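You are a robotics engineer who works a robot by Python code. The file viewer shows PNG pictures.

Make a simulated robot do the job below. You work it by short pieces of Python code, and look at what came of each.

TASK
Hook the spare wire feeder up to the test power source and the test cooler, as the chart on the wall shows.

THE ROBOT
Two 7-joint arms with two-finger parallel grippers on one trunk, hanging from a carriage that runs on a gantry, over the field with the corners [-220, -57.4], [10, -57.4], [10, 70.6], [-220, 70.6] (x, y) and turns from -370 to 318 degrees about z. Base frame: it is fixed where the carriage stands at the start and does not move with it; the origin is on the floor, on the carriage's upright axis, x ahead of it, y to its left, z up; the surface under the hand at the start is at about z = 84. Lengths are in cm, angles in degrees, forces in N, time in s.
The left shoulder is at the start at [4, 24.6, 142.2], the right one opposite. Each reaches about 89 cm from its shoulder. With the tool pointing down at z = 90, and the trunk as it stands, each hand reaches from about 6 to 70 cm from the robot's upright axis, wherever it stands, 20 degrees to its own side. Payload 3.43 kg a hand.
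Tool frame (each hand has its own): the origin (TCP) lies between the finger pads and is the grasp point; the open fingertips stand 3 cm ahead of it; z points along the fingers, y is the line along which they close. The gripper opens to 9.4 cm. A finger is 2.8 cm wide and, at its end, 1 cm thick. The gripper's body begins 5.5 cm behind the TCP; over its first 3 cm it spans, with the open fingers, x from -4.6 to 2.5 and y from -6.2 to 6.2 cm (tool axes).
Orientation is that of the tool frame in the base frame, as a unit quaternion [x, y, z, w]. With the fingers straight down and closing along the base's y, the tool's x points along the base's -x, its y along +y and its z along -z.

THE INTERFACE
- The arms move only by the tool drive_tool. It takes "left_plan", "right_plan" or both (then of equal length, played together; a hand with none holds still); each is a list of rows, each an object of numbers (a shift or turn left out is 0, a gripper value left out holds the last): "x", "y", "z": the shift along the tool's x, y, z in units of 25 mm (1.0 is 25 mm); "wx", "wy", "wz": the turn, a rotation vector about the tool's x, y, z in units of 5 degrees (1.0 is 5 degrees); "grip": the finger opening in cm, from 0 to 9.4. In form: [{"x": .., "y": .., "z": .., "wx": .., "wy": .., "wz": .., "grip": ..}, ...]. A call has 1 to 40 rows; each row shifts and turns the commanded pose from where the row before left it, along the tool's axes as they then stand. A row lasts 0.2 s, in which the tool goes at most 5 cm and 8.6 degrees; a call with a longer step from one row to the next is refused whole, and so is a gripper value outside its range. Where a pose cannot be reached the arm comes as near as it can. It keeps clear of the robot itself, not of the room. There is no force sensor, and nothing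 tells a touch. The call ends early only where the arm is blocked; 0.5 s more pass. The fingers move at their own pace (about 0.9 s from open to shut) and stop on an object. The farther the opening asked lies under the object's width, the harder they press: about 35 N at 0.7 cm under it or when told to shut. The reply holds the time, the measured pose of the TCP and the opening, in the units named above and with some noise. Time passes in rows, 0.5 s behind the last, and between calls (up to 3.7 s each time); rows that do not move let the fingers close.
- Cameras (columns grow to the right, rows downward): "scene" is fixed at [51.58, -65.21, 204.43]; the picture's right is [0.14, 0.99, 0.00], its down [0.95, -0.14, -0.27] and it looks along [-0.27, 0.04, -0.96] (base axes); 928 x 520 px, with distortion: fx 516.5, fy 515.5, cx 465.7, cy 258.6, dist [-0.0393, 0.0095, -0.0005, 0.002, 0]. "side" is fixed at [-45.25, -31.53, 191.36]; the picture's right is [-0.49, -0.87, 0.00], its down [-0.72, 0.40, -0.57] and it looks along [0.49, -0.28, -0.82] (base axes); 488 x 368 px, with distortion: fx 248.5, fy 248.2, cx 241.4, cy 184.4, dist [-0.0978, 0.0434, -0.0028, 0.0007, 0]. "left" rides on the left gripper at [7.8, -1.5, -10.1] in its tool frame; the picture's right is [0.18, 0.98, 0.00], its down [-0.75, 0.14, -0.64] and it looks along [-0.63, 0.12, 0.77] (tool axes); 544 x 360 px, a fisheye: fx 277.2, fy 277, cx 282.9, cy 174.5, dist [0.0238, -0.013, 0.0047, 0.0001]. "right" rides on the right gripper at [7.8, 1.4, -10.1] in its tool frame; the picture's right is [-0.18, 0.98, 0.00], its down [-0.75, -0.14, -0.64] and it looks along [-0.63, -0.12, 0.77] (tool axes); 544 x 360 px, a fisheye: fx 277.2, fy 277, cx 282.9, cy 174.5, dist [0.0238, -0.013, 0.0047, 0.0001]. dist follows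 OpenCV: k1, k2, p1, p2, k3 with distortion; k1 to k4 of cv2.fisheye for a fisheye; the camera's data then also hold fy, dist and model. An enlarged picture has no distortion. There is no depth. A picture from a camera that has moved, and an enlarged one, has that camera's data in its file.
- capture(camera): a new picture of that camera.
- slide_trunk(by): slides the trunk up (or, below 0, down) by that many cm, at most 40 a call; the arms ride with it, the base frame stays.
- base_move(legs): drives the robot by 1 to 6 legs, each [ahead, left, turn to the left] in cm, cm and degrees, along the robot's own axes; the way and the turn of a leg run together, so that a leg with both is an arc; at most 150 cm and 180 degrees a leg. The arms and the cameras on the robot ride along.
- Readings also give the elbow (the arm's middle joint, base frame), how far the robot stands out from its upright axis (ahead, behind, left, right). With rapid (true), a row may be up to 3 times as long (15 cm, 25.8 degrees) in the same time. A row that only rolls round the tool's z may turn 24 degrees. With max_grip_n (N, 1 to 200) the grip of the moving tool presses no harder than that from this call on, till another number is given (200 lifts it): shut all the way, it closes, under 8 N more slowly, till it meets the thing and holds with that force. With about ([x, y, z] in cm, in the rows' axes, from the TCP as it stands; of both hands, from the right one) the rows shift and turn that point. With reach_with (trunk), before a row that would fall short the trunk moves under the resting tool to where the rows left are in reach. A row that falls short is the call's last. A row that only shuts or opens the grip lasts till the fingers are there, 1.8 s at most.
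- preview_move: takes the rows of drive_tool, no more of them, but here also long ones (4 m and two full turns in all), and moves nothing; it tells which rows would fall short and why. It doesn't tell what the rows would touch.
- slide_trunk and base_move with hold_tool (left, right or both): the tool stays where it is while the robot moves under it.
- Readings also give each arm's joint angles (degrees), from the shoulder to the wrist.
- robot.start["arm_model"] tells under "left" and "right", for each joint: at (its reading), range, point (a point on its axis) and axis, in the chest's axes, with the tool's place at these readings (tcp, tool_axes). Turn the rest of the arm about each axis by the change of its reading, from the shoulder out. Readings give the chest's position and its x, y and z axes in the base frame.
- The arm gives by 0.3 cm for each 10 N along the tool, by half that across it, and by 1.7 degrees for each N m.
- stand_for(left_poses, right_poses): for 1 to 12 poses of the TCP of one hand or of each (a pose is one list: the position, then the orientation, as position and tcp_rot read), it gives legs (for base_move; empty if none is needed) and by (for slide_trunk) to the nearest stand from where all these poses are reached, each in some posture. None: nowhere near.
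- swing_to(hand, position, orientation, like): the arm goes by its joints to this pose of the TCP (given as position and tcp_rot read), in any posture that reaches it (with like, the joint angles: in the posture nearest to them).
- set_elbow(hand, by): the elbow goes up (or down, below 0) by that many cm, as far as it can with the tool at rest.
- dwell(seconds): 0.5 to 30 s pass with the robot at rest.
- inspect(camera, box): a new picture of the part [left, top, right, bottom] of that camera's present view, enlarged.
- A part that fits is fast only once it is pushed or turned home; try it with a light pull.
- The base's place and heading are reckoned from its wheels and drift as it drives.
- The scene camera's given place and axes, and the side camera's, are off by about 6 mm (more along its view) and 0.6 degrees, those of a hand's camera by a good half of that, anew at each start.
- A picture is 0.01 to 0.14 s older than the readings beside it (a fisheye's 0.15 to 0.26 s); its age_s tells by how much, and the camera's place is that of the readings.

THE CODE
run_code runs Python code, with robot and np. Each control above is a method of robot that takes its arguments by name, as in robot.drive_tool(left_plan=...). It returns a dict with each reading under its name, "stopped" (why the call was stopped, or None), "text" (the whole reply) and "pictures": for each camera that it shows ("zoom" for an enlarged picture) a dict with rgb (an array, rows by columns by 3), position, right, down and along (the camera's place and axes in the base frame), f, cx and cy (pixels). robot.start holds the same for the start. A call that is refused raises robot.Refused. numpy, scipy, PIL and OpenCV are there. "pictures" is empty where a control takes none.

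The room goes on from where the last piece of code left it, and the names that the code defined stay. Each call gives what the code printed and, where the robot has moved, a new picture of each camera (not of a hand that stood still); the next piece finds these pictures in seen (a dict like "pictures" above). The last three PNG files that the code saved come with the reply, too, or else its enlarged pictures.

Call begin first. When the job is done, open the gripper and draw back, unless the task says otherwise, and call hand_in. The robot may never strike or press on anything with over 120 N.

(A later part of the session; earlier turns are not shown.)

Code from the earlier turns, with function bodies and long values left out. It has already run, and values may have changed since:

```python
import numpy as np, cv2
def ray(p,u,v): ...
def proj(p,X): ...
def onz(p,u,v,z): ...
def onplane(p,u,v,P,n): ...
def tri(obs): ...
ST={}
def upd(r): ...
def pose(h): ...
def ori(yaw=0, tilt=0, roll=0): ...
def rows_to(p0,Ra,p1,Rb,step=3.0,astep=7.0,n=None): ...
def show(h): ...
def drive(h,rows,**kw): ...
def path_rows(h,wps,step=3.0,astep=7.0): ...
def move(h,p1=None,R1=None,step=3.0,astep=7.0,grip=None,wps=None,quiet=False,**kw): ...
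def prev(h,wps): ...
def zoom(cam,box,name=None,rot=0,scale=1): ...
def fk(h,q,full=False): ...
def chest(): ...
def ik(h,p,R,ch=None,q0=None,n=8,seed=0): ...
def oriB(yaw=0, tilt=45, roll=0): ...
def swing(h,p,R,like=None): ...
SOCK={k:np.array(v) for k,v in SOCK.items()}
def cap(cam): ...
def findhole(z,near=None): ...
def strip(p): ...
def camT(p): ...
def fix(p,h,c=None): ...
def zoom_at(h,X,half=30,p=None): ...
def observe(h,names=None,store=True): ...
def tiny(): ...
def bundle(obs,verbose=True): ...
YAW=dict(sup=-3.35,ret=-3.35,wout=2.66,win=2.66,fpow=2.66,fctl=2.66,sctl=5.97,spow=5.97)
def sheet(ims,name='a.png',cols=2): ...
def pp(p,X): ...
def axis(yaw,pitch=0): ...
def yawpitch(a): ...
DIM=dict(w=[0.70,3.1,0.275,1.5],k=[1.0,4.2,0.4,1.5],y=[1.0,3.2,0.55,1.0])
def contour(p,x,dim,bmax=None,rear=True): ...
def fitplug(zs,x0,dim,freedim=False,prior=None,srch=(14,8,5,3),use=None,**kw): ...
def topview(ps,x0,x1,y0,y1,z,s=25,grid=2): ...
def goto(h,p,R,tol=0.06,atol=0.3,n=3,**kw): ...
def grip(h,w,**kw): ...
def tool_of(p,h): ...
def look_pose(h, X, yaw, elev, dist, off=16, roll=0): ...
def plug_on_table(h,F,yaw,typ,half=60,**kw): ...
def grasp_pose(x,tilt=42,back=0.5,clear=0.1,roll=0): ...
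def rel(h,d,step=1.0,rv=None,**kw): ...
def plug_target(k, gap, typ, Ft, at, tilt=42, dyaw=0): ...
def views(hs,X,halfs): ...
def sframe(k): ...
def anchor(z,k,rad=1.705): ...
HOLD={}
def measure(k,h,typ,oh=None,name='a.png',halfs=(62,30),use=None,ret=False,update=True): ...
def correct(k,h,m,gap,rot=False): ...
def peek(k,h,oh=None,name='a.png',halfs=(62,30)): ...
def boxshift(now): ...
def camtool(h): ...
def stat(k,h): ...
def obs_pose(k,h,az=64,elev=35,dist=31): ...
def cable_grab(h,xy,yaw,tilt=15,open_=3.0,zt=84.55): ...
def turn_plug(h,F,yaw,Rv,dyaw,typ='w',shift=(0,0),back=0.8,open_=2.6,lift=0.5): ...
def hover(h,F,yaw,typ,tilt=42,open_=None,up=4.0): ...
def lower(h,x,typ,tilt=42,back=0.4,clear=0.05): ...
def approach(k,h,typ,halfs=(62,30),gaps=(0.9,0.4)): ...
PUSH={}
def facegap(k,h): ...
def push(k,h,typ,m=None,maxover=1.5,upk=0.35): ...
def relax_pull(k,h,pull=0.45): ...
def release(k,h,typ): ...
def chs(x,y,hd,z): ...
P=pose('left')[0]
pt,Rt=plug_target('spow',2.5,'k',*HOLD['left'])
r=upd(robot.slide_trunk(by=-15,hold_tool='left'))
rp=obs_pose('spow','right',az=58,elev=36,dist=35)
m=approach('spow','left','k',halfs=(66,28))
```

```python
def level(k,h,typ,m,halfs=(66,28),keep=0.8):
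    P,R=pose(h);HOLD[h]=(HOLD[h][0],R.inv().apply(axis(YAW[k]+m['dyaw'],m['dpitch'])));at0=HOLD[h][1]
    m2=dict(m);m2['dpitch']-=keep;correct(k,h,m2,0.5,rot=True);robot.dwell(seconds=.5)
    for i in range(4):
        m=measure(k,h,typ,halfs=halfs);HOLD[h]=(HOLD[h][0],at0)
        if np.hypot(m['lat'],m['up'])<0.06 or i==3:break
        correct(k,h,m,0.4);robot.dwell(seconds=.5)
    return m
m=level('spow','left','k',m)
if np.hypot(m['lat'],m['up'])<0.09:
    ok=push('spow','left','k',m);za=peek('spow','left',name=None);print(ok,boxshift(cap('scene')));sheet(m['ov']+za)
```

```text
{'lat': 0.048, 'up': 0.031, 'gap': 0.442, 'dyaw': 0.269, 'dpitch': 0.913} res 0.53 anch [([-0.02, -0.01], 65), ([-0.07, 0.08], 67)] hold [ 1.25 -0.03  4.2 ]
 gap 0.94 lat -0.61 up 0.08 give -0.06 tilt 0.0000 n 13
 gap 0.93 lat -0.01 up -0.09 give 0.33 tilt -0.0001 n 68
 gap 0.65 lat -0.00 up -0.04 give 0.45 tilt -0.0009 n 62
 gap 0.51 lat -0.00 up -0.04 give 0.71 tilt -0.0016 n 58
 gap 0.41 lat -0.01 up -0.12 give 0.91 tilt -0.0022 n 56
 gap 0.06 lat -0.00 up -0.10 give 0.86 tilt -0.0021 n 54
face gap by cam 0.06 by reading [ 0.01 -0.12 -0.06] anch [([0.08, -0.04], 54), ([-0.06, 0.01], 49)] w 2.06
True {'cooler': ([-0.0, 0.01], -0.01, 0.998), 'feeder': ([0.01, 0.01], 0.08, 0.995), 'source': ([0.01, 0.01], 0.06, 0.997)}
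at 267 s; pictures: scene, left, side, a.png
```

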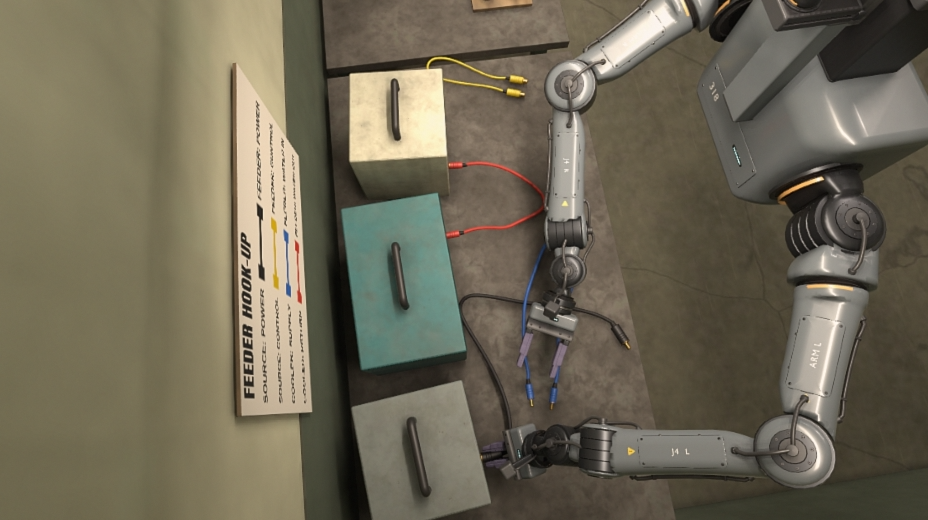

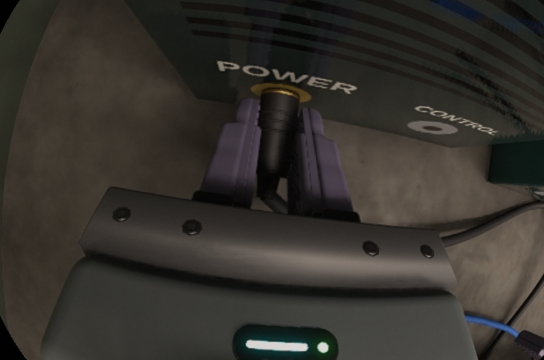

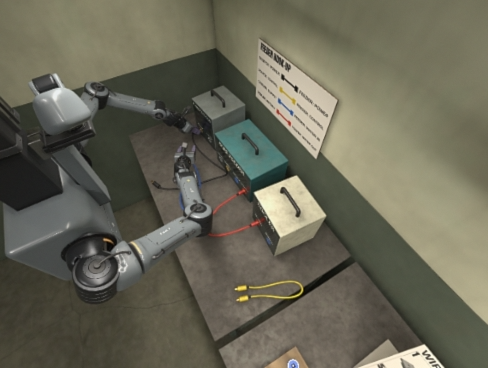

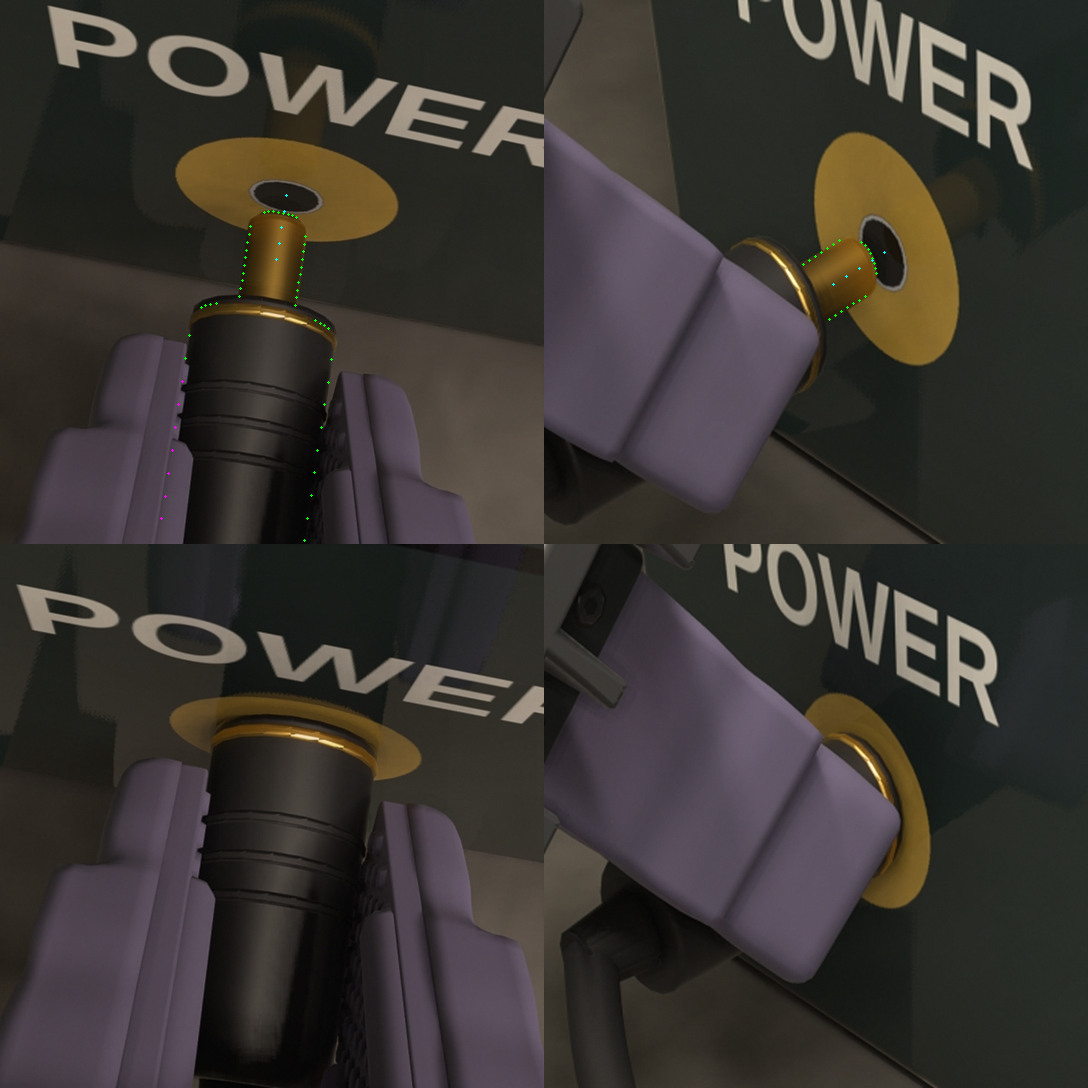

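```python
def facegap(k,h):
    n,t,u=sframe(k);z=fix(zoom_at(h,SOCK[k]-n*1.2,62),h);best=None
    for dd in([0,0],[.2,0],[-.2,0],[0,.2],[0,-.2],[.2,.2],[-.2,-.2],[.2,-.2],[-.2,.2]):
        z2=dict(z);z2['position']=z['position']+dd[0]*t+dd[1]*n
        za,v,c=anchor(z2,k)
        if best is None or c>best[1]:best=(za,c)
        if c>=35:break
    P,R=tool_of(best[0],h);F=P+R.apply(HOLD[h][0])-SOCK[k];return -F@n,F@t,F@u,best[1]
def finish(k,h,typ,extra=0.25):
    n,t,u=sframe(k)
    if extra:rel(h,n*extra+u*extra*.3,0.15);PUSH['cmd']-=extra;PUSH['up']+=extra*.3
    print(' home',np.array(facegap(k,h)),ST['chest axes'][0][2]-PUSH['tilt0'])
    d,zs=relax_pull(k,h);print('moved on pull',d)
    if d<0.08:release(k,h,typ)
    return d<0.08,zs
ok,zs=finish('spow','left','k')
sheet(zs+views(['left','right'],SOCK['spow']-axis(YAW['spow'])*1.5,[50,28]))
```

```text
home [ 0.04 -0.   -0.16 54.  ] -0.0025
 relaxed [ 0.06  0.   -0.05 53.  ] -0.00030000000000000003
 pulled [ 0.04 -0.01 -0.12 53.  ] 0.0005
face gap by cam 0.04 by reading [-0.05 -0.02 -0.06] anch [([0.03, 0.0], 53), ([-0.12, -0.02], 50)] w 2.06
moved on pull 0.005900214803302564
left width 4.15 None
at 272 s; pictures: scene, left, side, a.png
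```

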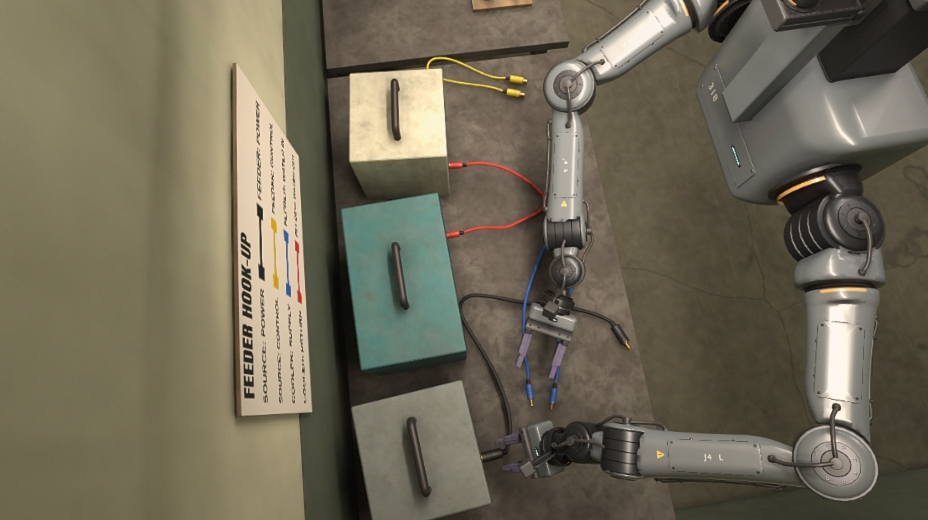

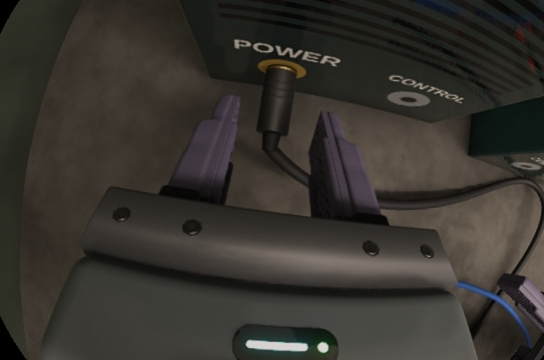

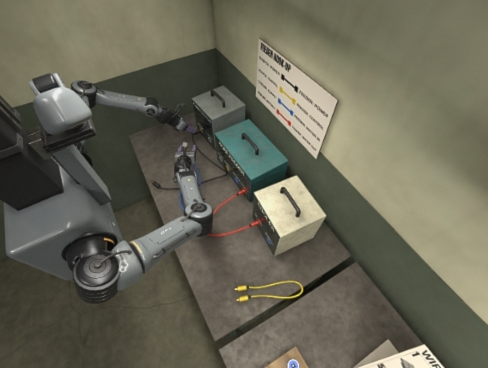

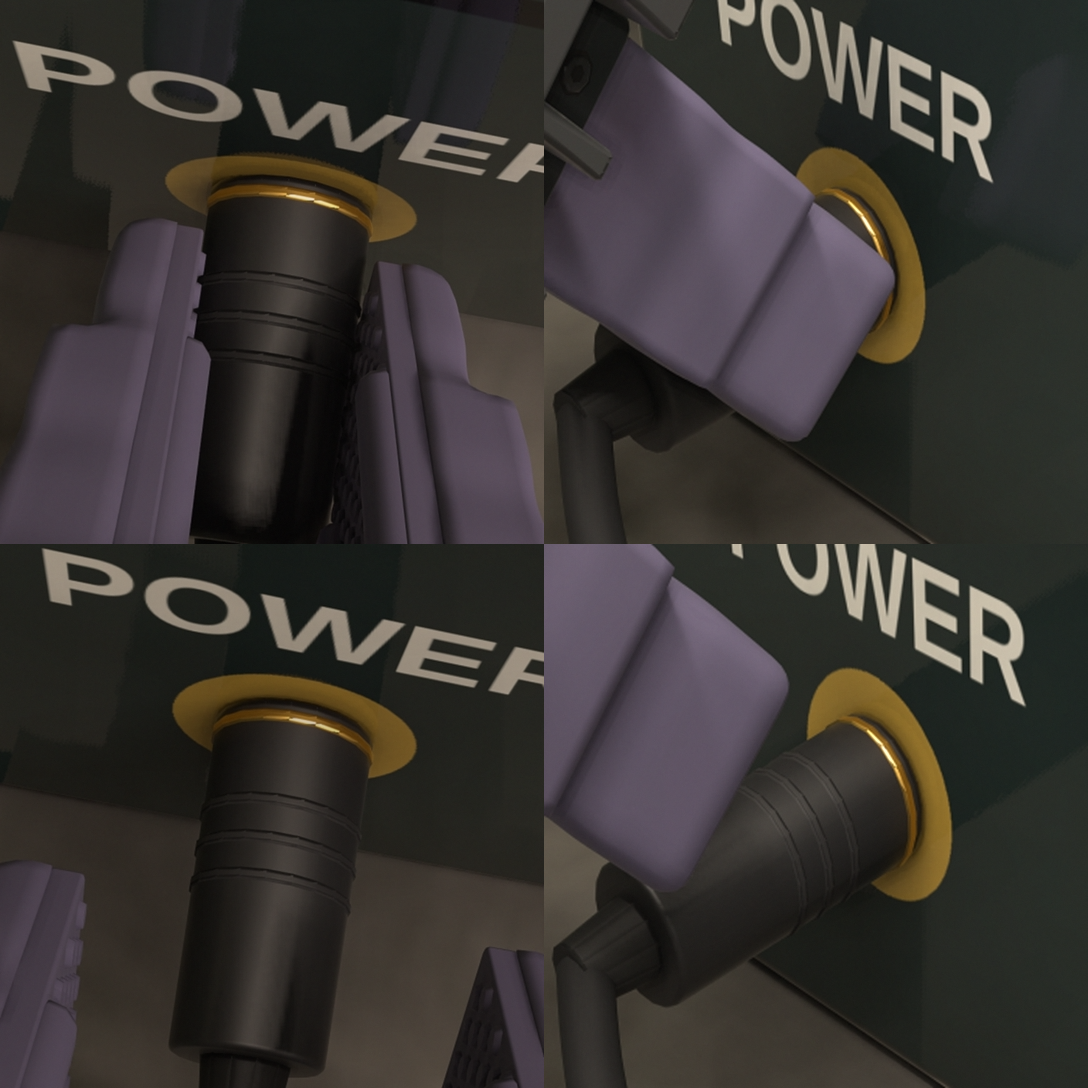

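```python
move('left',[64,-44,108],None,quiet=True)
robot.dwell(seconds=.5)
s1=zoom('scene',[440,200,660,470]);zr=fix(zoom_at('right',[52,-48,84.85],70),'right')
sheet(topview([zr],44,60,-56,-40,84.85,34)+[zr])
sS=plug_target('sup',-1.8,'w',*HOLD['right']);gB=grasp_pose([52.6,-50,85,88,0])
for ch in[(9.24,-3,-87.6,131),(9.24,-3,-87.6,122),(9.24,-12,-87.6,126),(9.24,-12,-87.6,136)]:
    print(ch,'left sup',ik('left',*sS,chs(*ch),n=3)[:1],'\n   right B',ik('right',*gB,chs(*ch),n=3)[:1],'\n   right sup',ik('right',*sS,chs(*ch),n=3)[:1])
```

```text
(9.24, -3, -87.6, 131) left sup [] 
   right B [] 
   right sup [(34, array([ 22.,  49., -42., 110., -32., -60., -89.]), array([-39., -20., 110.]))]
(9.24, -3, -87.6, 122) left sup [(0, array([ 53., -23., -69.,  57., -17., -79., -97.]), array([ 19., -31., 105.]))] 
   right B [] 
   right sup [(26, array([  9.,   3., -12., 117.,  58., -81., 138.]), array([-16., -16.,  89.]))]
(9.24, -12, -87.6, 126) left sup [(5, array([ 46., -18., -79.,  72., -14., -86., -91.]), array([ 21., -38., 105.]))] 
   right B [] 
   right sup [(15, array([ 25.,  59., -45., 129., -55., -65., -58.]), array([-43., -28., 110.]))]
(9.24, -12, -87.6, 136) left sup [(3, array([ 43., -20., -90.,  57.,  -5., -74., -90.]), array([ 20., -37., 114.]))] 
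   right B [] 
   right sup [(26, array([ 26.,  60., -71., 118.,  -1., -60., -94.]), array([-43., -28., 119.]))]
at 275 s; pictures: scene, left, side, a.png
```

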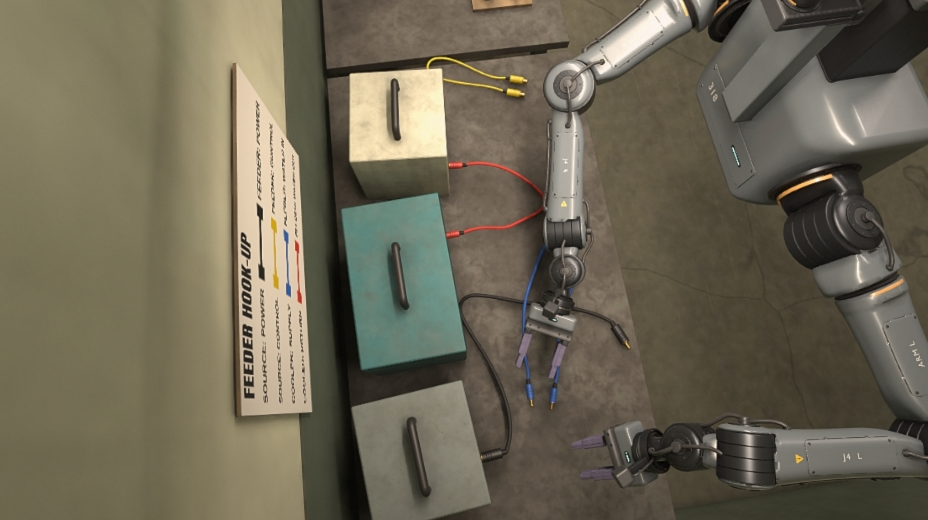

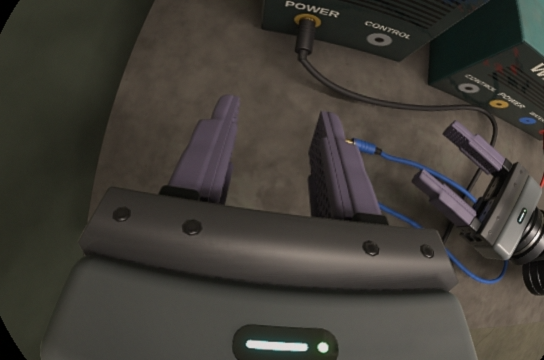

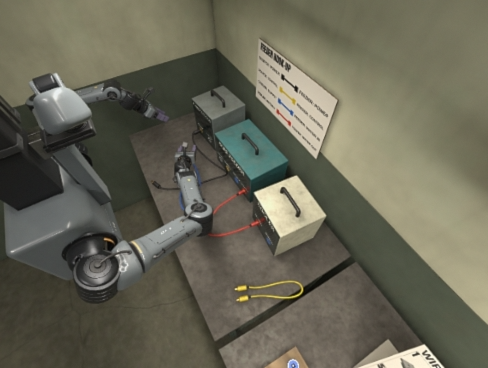

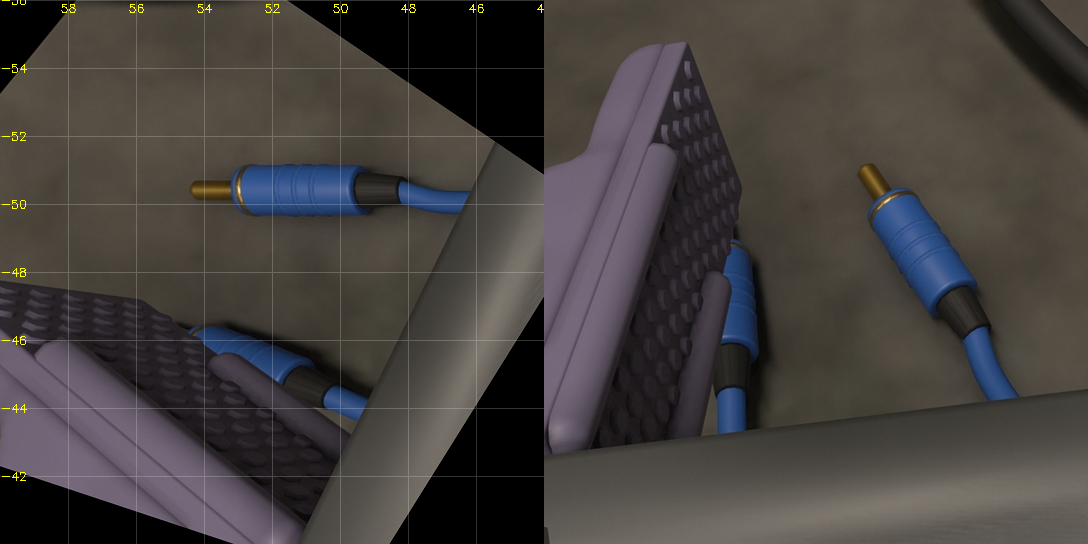

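```python
gB=grasp_pose([52.9,-50.4,85,90,0]);gK2=grasp_pose([43,-27,85,125,0])
for ch in[(9.24,-3,-62,131),(9.24,-3,-55,131)]:
    print(ch)
    for nme,h,g in[('B','right',gB),('sup','right',sS),('supobs','left',obs_pose('sup','left')),('win','right',plug_target('win',-1.8,'w',*HOLD['right'])),('winobs','left',obs_pose('win','left')),('K2','right',gK2),('fpow','right',plug_target('fpow',-1.8,'w',*HOLD['right'])),('fctl','right',plug_target('fctl',-1.8,'w',*HOLD['right'])),('sctl','left',plug_target('sctl',-1.8,'w',*HOLD['right']))]:
        print('  ',nme,h,ik(h,*g,chs(*ch),n=3)[:1])
```

```text
(9.24, -3, -62, 131)
   B right [(26, array([  64.,    3.,  -91.,   54.,  -32.,   -5., -113.]), array([  5., -44., 116.]))]
   sup right [(18, array([  9.,  91., -56., 126., -10., -55., -59.]), array([-40., -36., 129.]))]
   supobs left [(25, array([  57.,    2.,  -98.,   77.,  -11.,    9., -126.]), array([ 44., -21., 112.]))]
   win right [(13, array([ 13., -10., -23.,  92.,  71., -54., 151.]), array([  1., -24.,  99.]))]
   winobs left [(46, array([  66.,   32.,  -99.,   74.,  -12.,   38., -126.]), array([ 59., -12., 118.]))]
   K2 right [(37, array([  61.,   14.,  -97.,   90.,  -37.,   -7., -125.]), array([ -1., -46., 115.]))]
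   fpow right [(31, array([ 43.,  17., -59.,  83., -37., -84., -66.]), array([ -6., -43., 108.]))]
   fctl right [(29, array([ 52.,   6., -65.,  66., -37., -80., -62.]), array([  2., -43., 111.]))]
   sctl left [(46, array([  60.,   23.,  -73.,   62.,  -34.,  -26., -101.]), array([ 56., -15., 116.]))]
(9.24, -3, -55, 131)
   B right [(37, array([  63.,   14.,  -88.,   64.,  -31.,  -10., -110.]), array([  4., -48., 116.]))]
   sup right [(15, array([  5., 100., -65., 129.,   5., -55., -57.]), array([-36., -41., 134.]))]
   supobs left [(17, array([  57.,   -6.,  -99.,   71.,  -14.,   13., -127.]), array([ 42., -19., 113.]))]
   win right [(29, array([ 25.,  35., -43., 104., -33., -86., -73.]), array([-15., -42., 106.]))]
   winobs left [(44, array([  68.,   21., -102.,   65.,  -12.,   43., -125.]), array([ 57., -12., 118.]))]
   K2 right [(45, array([  59.,   22.,  -94.,   95.,  -36.,  -11., -124.]), array([ -1., -49., 114.]))]
   fpow right [(9, array([ 19., -14., -21.,  83.,  75., -50., 155.]), array([  7., -26., 101.]))]
   fctl right [(30, array([ 46.,  14., -58.,  75., -37., -85., -63.]), array([  1., -44., 109.]))]
   sctl left [(34, array([  65.,   11.,  -79.,   50.,  -33.,  -20., -102.]), array([ 52., -15., 117.]))]
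at 275 s; pictures: none, as the robot has not moved
```

```python
move('right',[18,-48,102],oriB(25,50),quiet=True)
move('left',[45,-52,112],oriB(-25,50),quiet=True)
upd(robot.base_move(legs=[[0,0,25.6]]));print(ST['robot x, y, heading'],ST['chest position'])
show('left');show('right')
move('right',[30,-50,99],oriB(15,55),quiet=True);robot.dwell(seconds=.5)
NEW=[]
def seeing(h):
    g=observe(h,store=False);NEW.extend(g.values())
    for k,o in g.items():
        n,t,u=sframe(k);print('  ',h,k,onplane(fix(o['p'],h),*o['uv'],SOCK[k],n)-SOCK[k])
seeing('right')
move('right',[42,-50,99],oriB(35,55),quiet=True);robot.dwell(seconds=.5);seeing('right');tiny()
```

```text
[9.05, -2.9, -62.6] [9.2, -2.79, 131.17]
left [ 62.68 -31.89 111.88] x [ 0.   -0.64  0.77] z [ 0.01 -0.77 -0.64] w 4.15 j [101.8, 88.3, -106.1, 124.6, -36.3, -8.4, -85.9] elb [64.7, 17.06, 130.9] chest 131.17
right [ 36.32 -39.97 101.93] x [ 0.5  -0.41  0.76] z [ 0.59 -0.49 -0.65] w 5.96 j [43.2, 17.1, -65.9, 115.1, -49.2, -77.4, -78.0] elb [-6.34, -41.91, 107.7] chest 131.17
   right win [0.03 0.   0.02]
   right fpow [ 0.04  0.   -0.01]
   right fctl [ 0.05  0.   -0.03]
   right sctl [ 0.15  0.02 -0.09]
   right fpow [ 0.07  0.   -0.11]
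   right fctl [ 0.06  0.   -0.13]
   right sctl [ 0.09  0.01 -0.16]
at 286 s; pictures: scene, right, left, side, t.png
```

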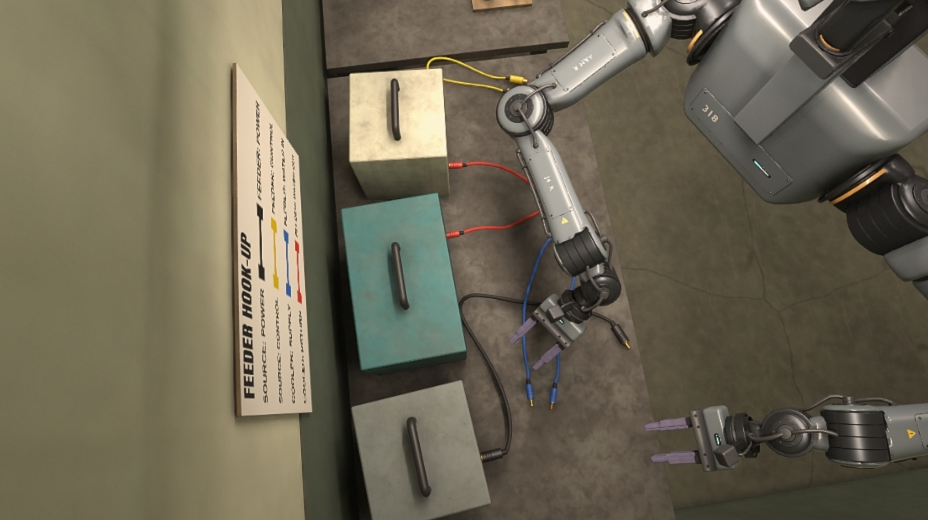

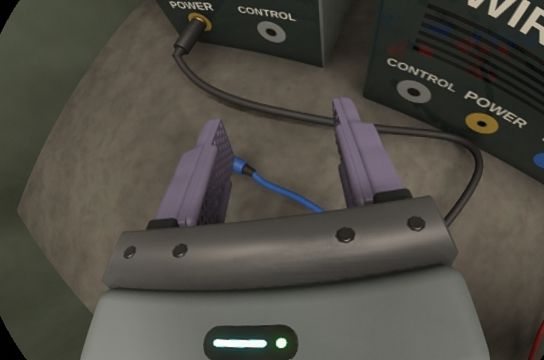

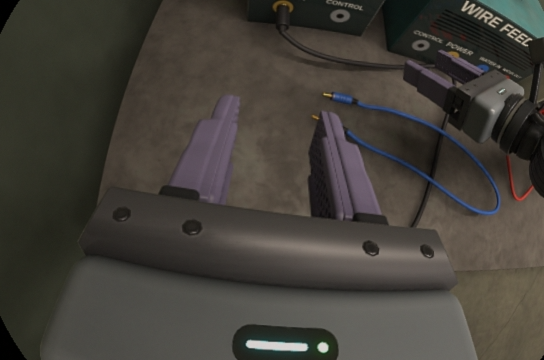

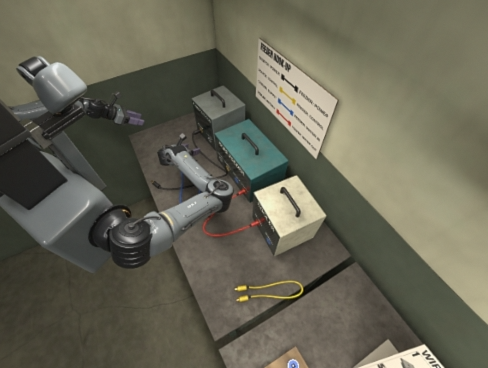

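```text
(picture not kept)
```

```python
x1,ov1=hover('right',(52.9,-50.4),90,'w')
show('right')
x2,ov2=lower('right',x1,'w')
sheet([ov1,ov2,zoom_at('right',x2[:3],70)],cols=3)
```

```text
plug [ 52.69 -50.46  84.85  89.91   0.1 ] res 0.55
right [ 49.32 -50.25  91.35] x [ 0.74 -0.    0.67] z [ 0.67 -0.   -0.74] w 3.24 j [74.4, 3.6, -103.4, 60.3, -28.1, -1.6, -98.0] elb [5.12, -46.5, 121.39] chest 131.17
right at [ 49.29 -50.46  88.32] err [ 0.04 -0.    0.  ] [ 0.08 -0.09 -0.13] w 3.24 j [71.6, 1.9, -104.8, 55.6, -25.6, -0.1, -100.0]
plug [ 52.7  -50.4   84.85  89.97   0.13] res 0.53
TCP [ 49.27 -50.53  87.21] [ 49.17 -50.42  87.3 ] want [ 49.26 -50.39  87.32]
at 291 s; pictures: scene, right, side, a.png
```

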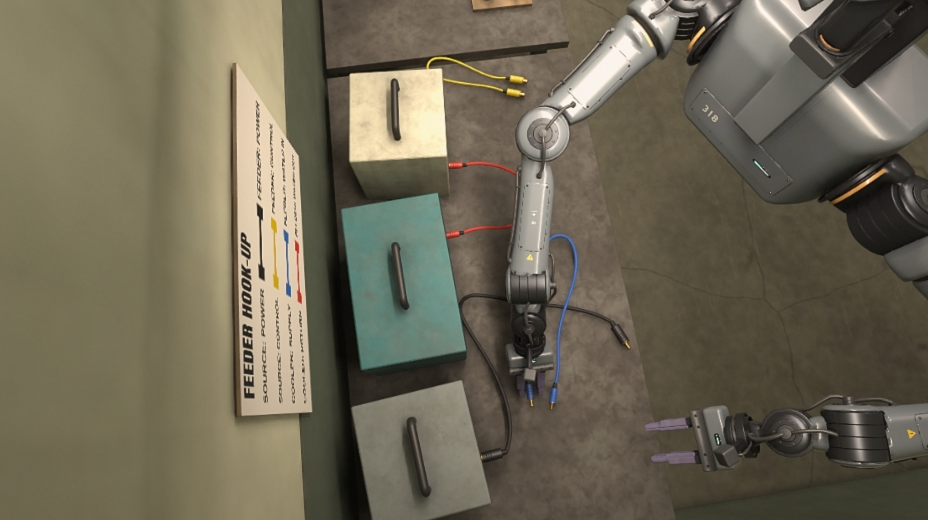

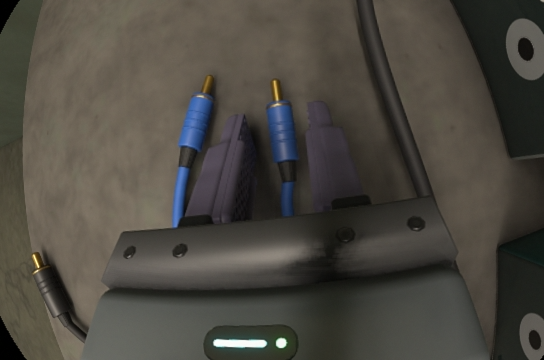

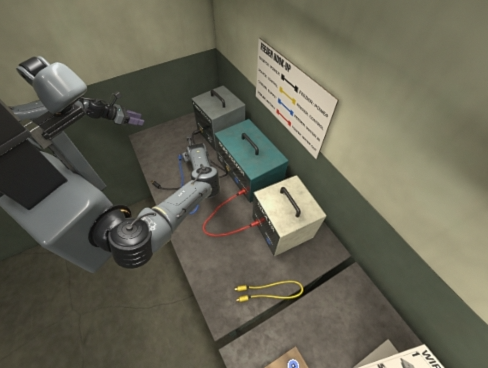

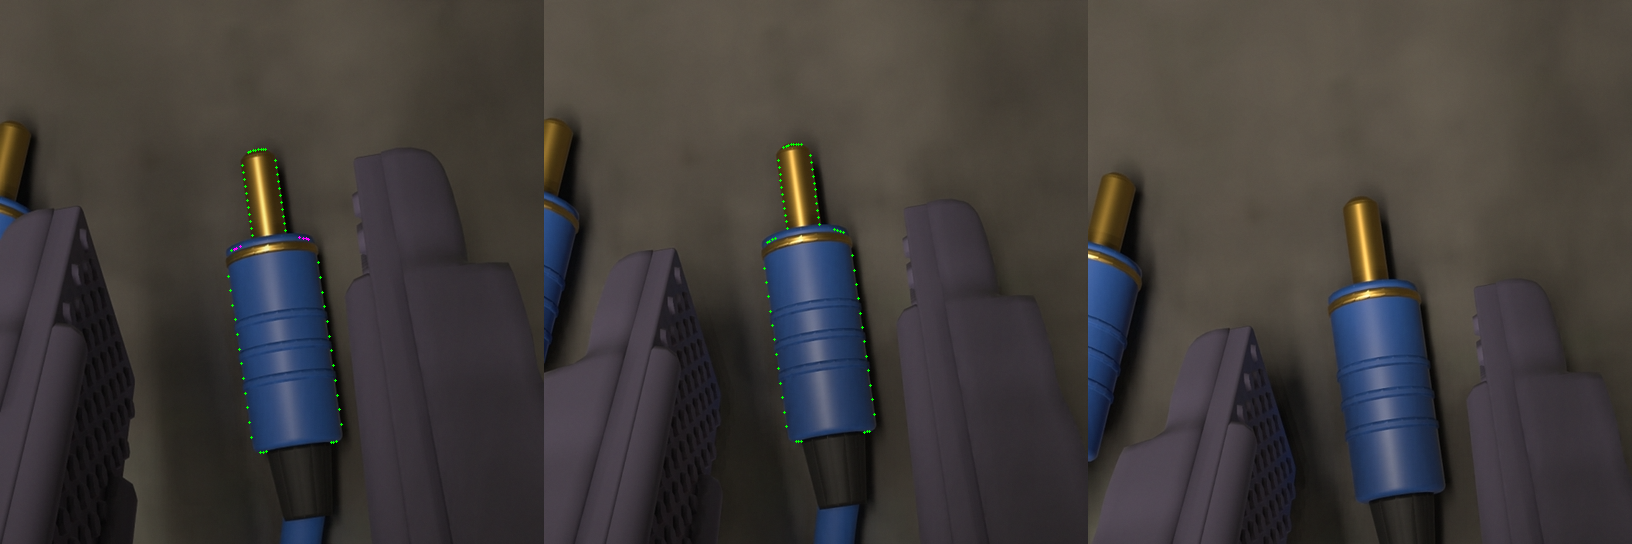

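```python
grip('right',0)
P=pose('right')[0]
move('right',wps=[(P+[0,0,3],None),([44,-52,97],oriB(70,42))],step=1.2,astep=5,quiet=True)
upd(robot.slide_trunk(by=10))
move('right',wps=[([33,-55,113],oriB(40,42)),([16,-56,115],oriB(15,42))],step=1.2,astep=5)
```

```text
right width 1.31 None
right [ 15.89 -55.99 115.03] x [ 0.19 -0.72  0.67] z [ 0.17 -0.65 -0.74] w 1.31 j [99.0, 35.1, -109.0, 122.7, -82.9, -42.6, 12.5] elb [-12.75, -51.3, 144.46] chest 140.91
  err [-0.11  0.01  0.03] [-0.21  0.12 -0.35]
at 303 s; pictures: scene, right, left, side
```

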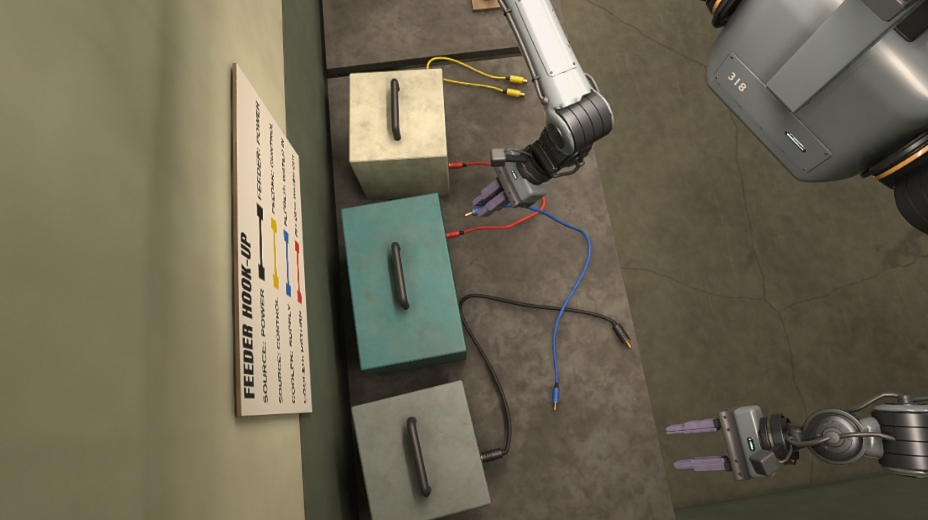

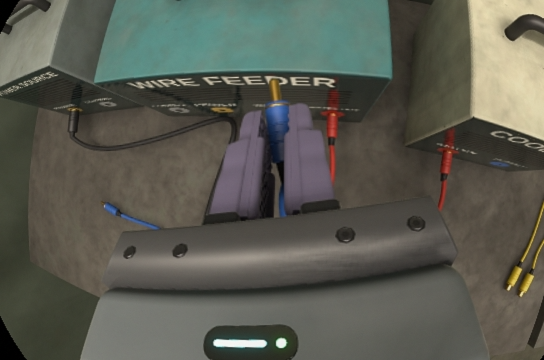

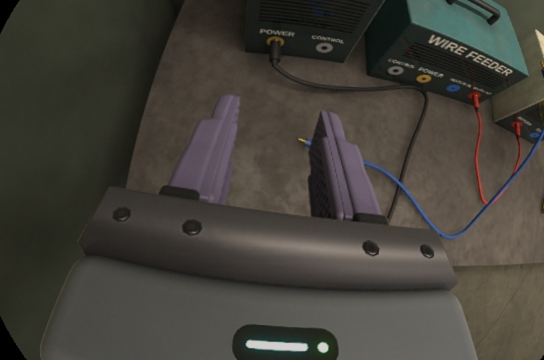

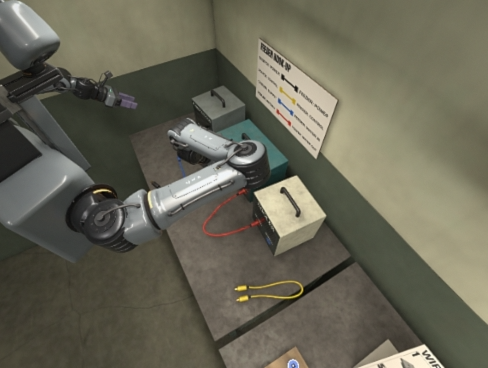

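```python
pt,Rt=plug_target('sup',2.5,'w',*HOLD['right']);print(pt)
move('right',wps=[([2,-52,103],oriB(5,42)),(pt+[2,2,4],Rt),(pt,Rt)],step=1.2,astep=5)
r=upd(robot.slide_trunk(by=-8,hold_tool='right'));print(r['stopped']);show('right')
lp=obs_pose('sup','left',az=60,elev=38,dist=33);print(lp[0])
prev('left',[([35,-38,108],oriB(-40,60)),lp])
zoom('scene',[440,90,660,430],'a.png',0,1.3);
```

```text
[-14.44 -53.59  91.47]
right [-14.32 -53.53  91.8 ] x [-0.04 -0.74  0.67] z [-0.04 -0.66 -0.75] w 1.31 j [64.6, 75.2, -134.9, 115.9, 22.5, -57.6, -69.6] elb [-34.98, -40.49, 134.61] chest 141.24
  err [0.12 0.06 0.33] [0.24 0.13 0.09]
None
right [-14.37 -53.51  91.73] x [-0.04 -0.74  0.67] z [-0.04 -0.67 -0.75] w 1.31 j [72.2, 88.8, -129.5, 128.6, 8.3, -59.4, -71.0] elb [-39.57, -35.67, 130.79] chest 133.36
[  2.05 -48.01  96.54]
every row is in reach
at 312 s; pictures: scene, right, left, side, a.png
```

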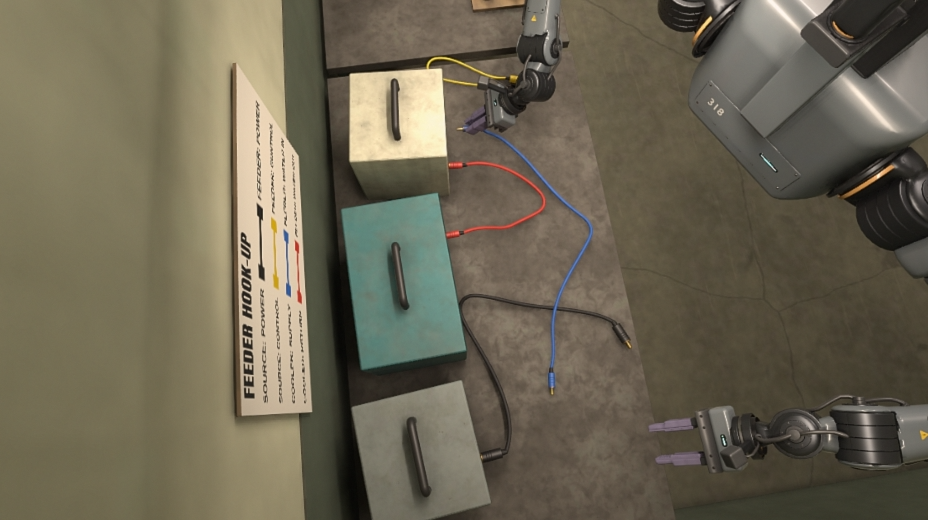

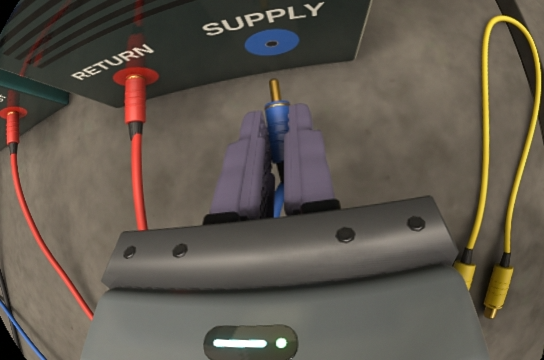

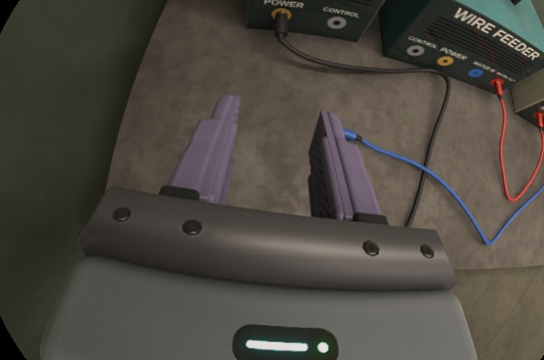

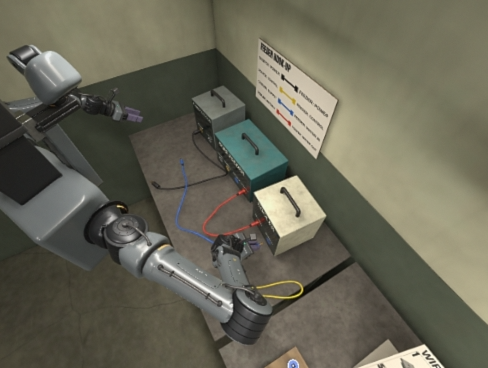

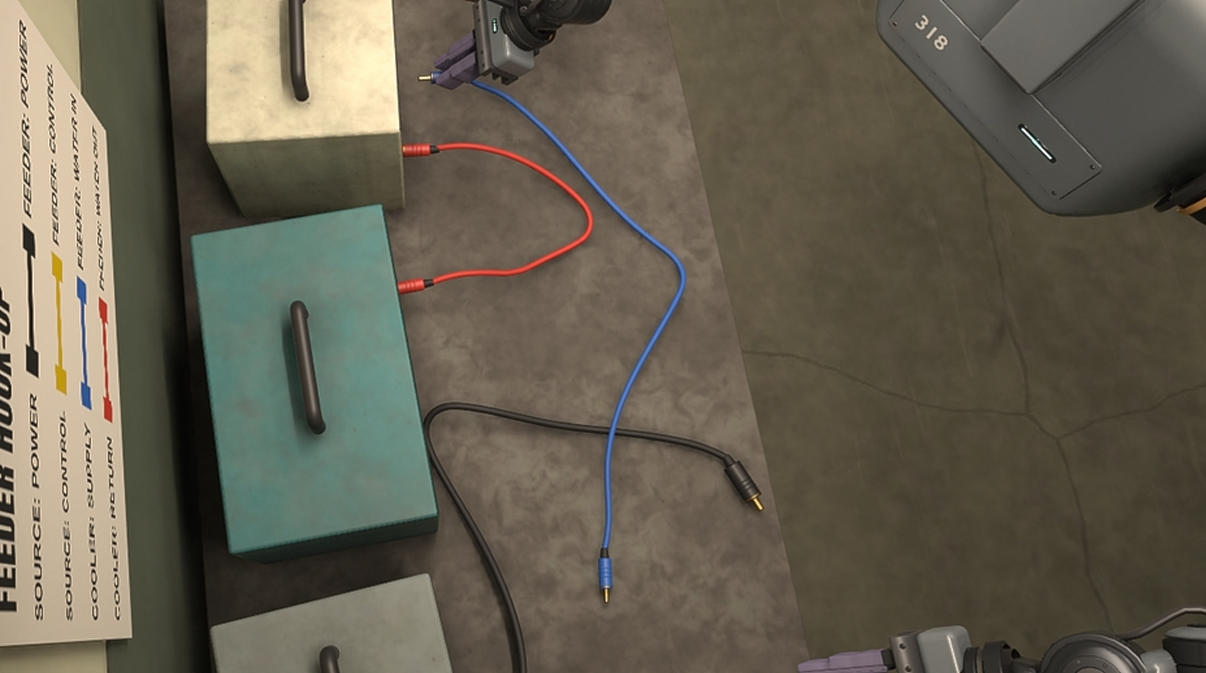

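```python
move('left',wps=[([35,-38,108],oriB(-40,60)),lp],grip=6)
goto('right',pt,Rt,n=1);robot.dwell(seconds=.5)
def anchor_rob(z,k):
    n,t,u=sframe(k);best=None
    d=SOCK[k]-z['position'];d/=np.linalg.norm(d);e1=np.cross(d,z['down']);e1/=np.linalg.norm(e1);e2=np.cross(d,e1)
    for dd in([0,0],[.2,0],[-.2,0],[0,.2],[0,-.2],[.2,.2],[-.2,-.2],[.2,-.2],[-.2,.2],[.4,0],[-.4,0],[0,.4],[0,-.4]):
        z2=dict(z);z2['position']=z['position']+dd[0]*e1+dd[1]*e2
        za,v,c=anchor0(z2,k);v=v+np.r_[dd,0]
        if best is None or c>best[2]:best=(za,v,c)
        if c>=42:break
    return best
anchor0=anchor;anchor=anchor_rob
m=approach('sup','right','w')
```

```text
left [  1.98 -48.21  96.62] x [-0.34 -0.16  0.93] z [-0.83 -0.41 -0.37] w 5.97 j [66.0, 2.6, -110.1, 84.0, -0.3, 0.7, -114.0] elb [45.77, -22.96, 118.5] chest 133.14
  err [-0.07 -0.2   0.08] [-0.28 -0.   -0.39]
right at [-14.33 -53.58  91.52] err [0.11 0.01 0.05] [-0.42 -0.31 -0.43] w 1.31 j [70.7, 88.3, -129.3, 128.5, 11.5, -59.8, -72.3]
{'lat': 0.215, 'up': -0.047, 'gap': 2.629, 'dyaw': 0.471, 'dpitch': 1.235} res 0.48 anch [([0.1, -0.06], 73), ([0.02, -0.13], 73)] hold [ 0.84 -0.1   4.15]
{'lat': 0.075, 'up': 0.016, 'gap': 0.792, 'dyaw': 0.184, 'dpitch': 2.474} res 0.59 anch [([0.04, 0.03], 72), ([0.01, -0.13], 64)] hold [ 0.86 -0.1   4.18]
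{'lat': 0.048, 'up': 0.016, 'gap': 0.401, 'dyaw': -0.327, 'dpitch': 3.516} res 0.69 anch [([0.1, -0.03], 69), ([0.02, -0.12], 63)] hold [ 0.8  -0.12  4.33]
at 330 s; pictures: scene, right, left, side, a.png
```

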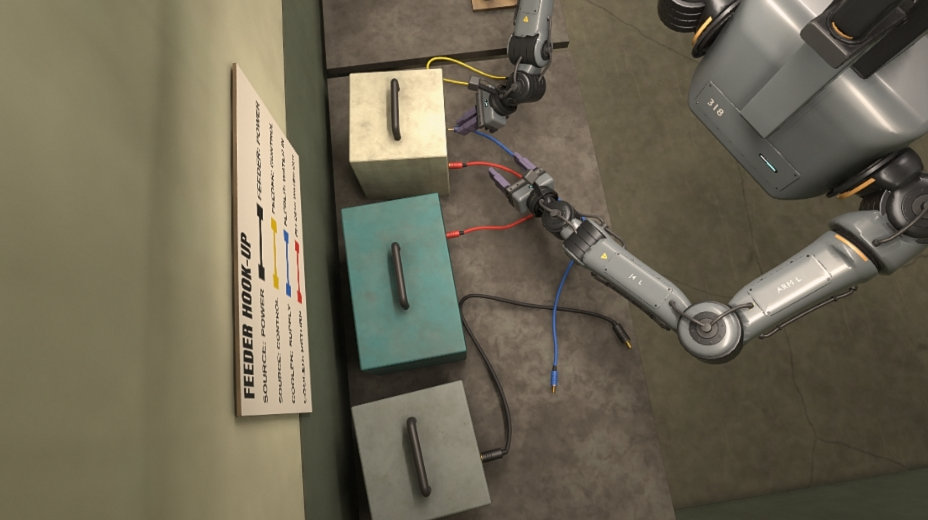

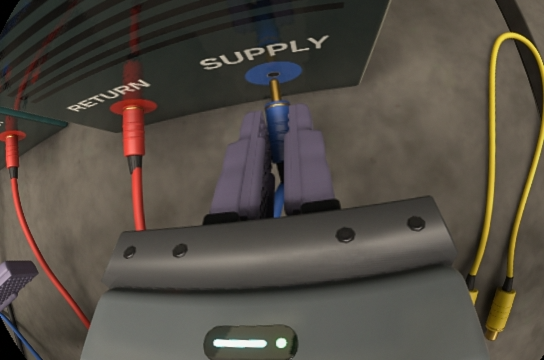

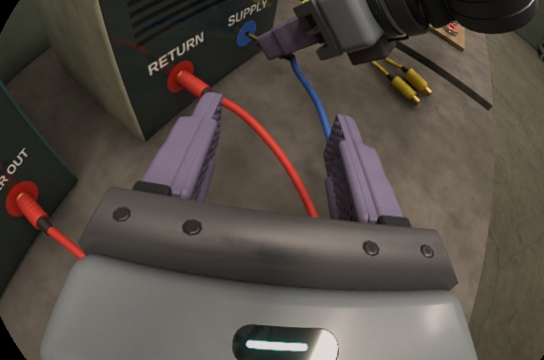

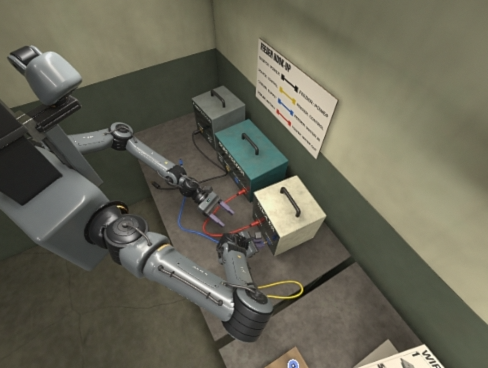

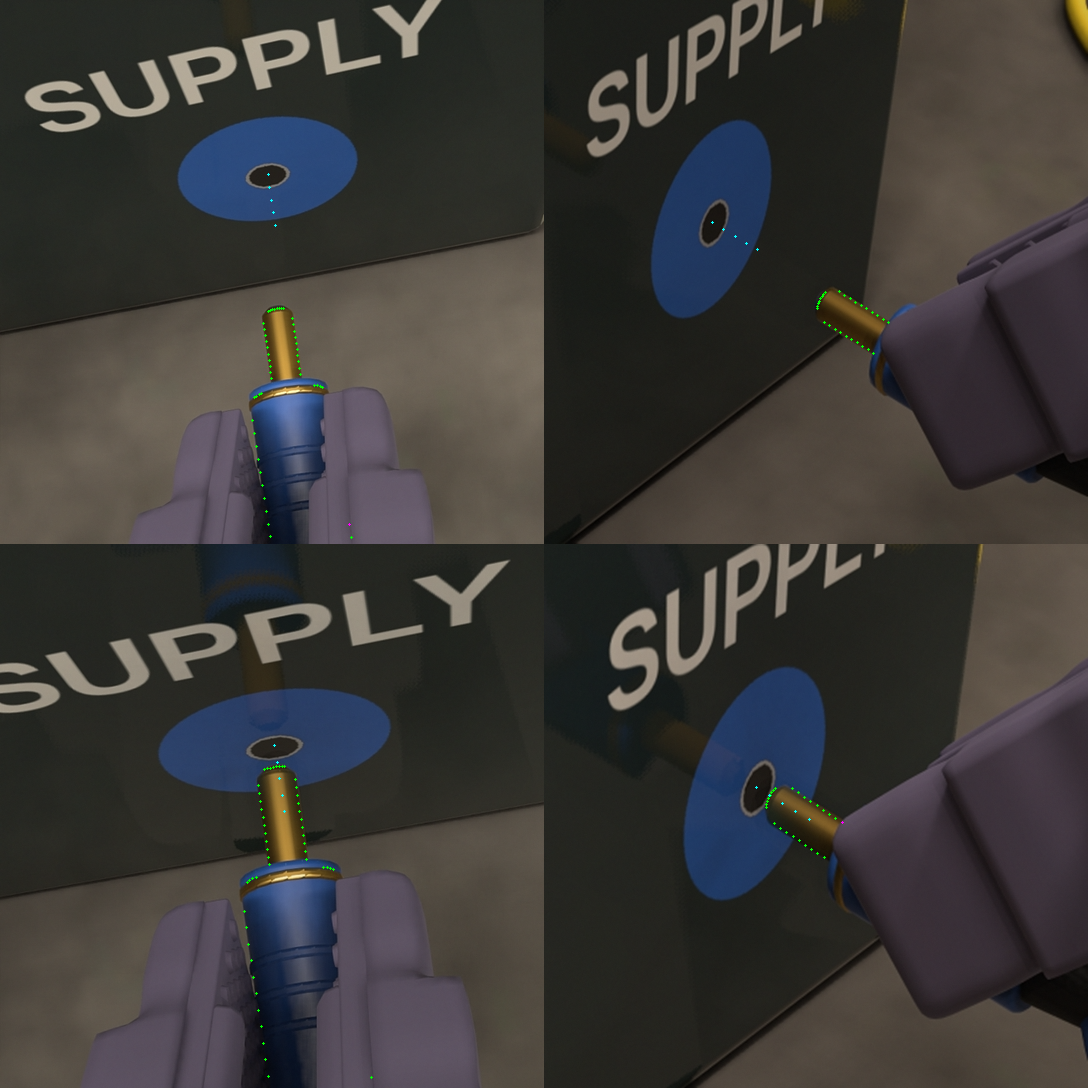

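```python
ok=push('sup','right','w',m);za=peek('sup','right');print(ok,boxshift(cap('scene')))
```

```text
gap 1.23 lat 0.02 up -0.20 give 0.23 tilt -0.0004 n 69
 gap 0.75 lat 0.01 up -0.11 give 0.15 tilt -0.0004 n 66
 gap 0.64 lat 0.01 up -0.14 give 0.44 tilt -0.0009 n 64
 gap 0.58 lat -0.00 up -0.05 give 0.78 tilt -0.0015 n 52
 gap 0.48 lat 0.00 up -0.10 give 0.98 tilt -0.0018 n 65
 gap 0.15 lat 0.01 up -0.16 give 0.95 tilt -0.0016 n 48
 gap 0.04 lat 0.00 up -0.14 give 1.14 tilt -0.0019 n 47
face gap by cam 0.04 by reading [ 0.06 -0.08 -0.13] anch [([0.03, -0.02], 47), ([0.03, -0.06], 52)] w 1.31
True {'cooler': ([-0.0, 0.01], 0.01, 0.998), 'feeder': ([0.01, 0.01], 0.1, 0.994), 'source': ([0.01, 0.01], 0.07, 0.996)}
at 340 s; pictures: scene, right, left, side, a.png
```

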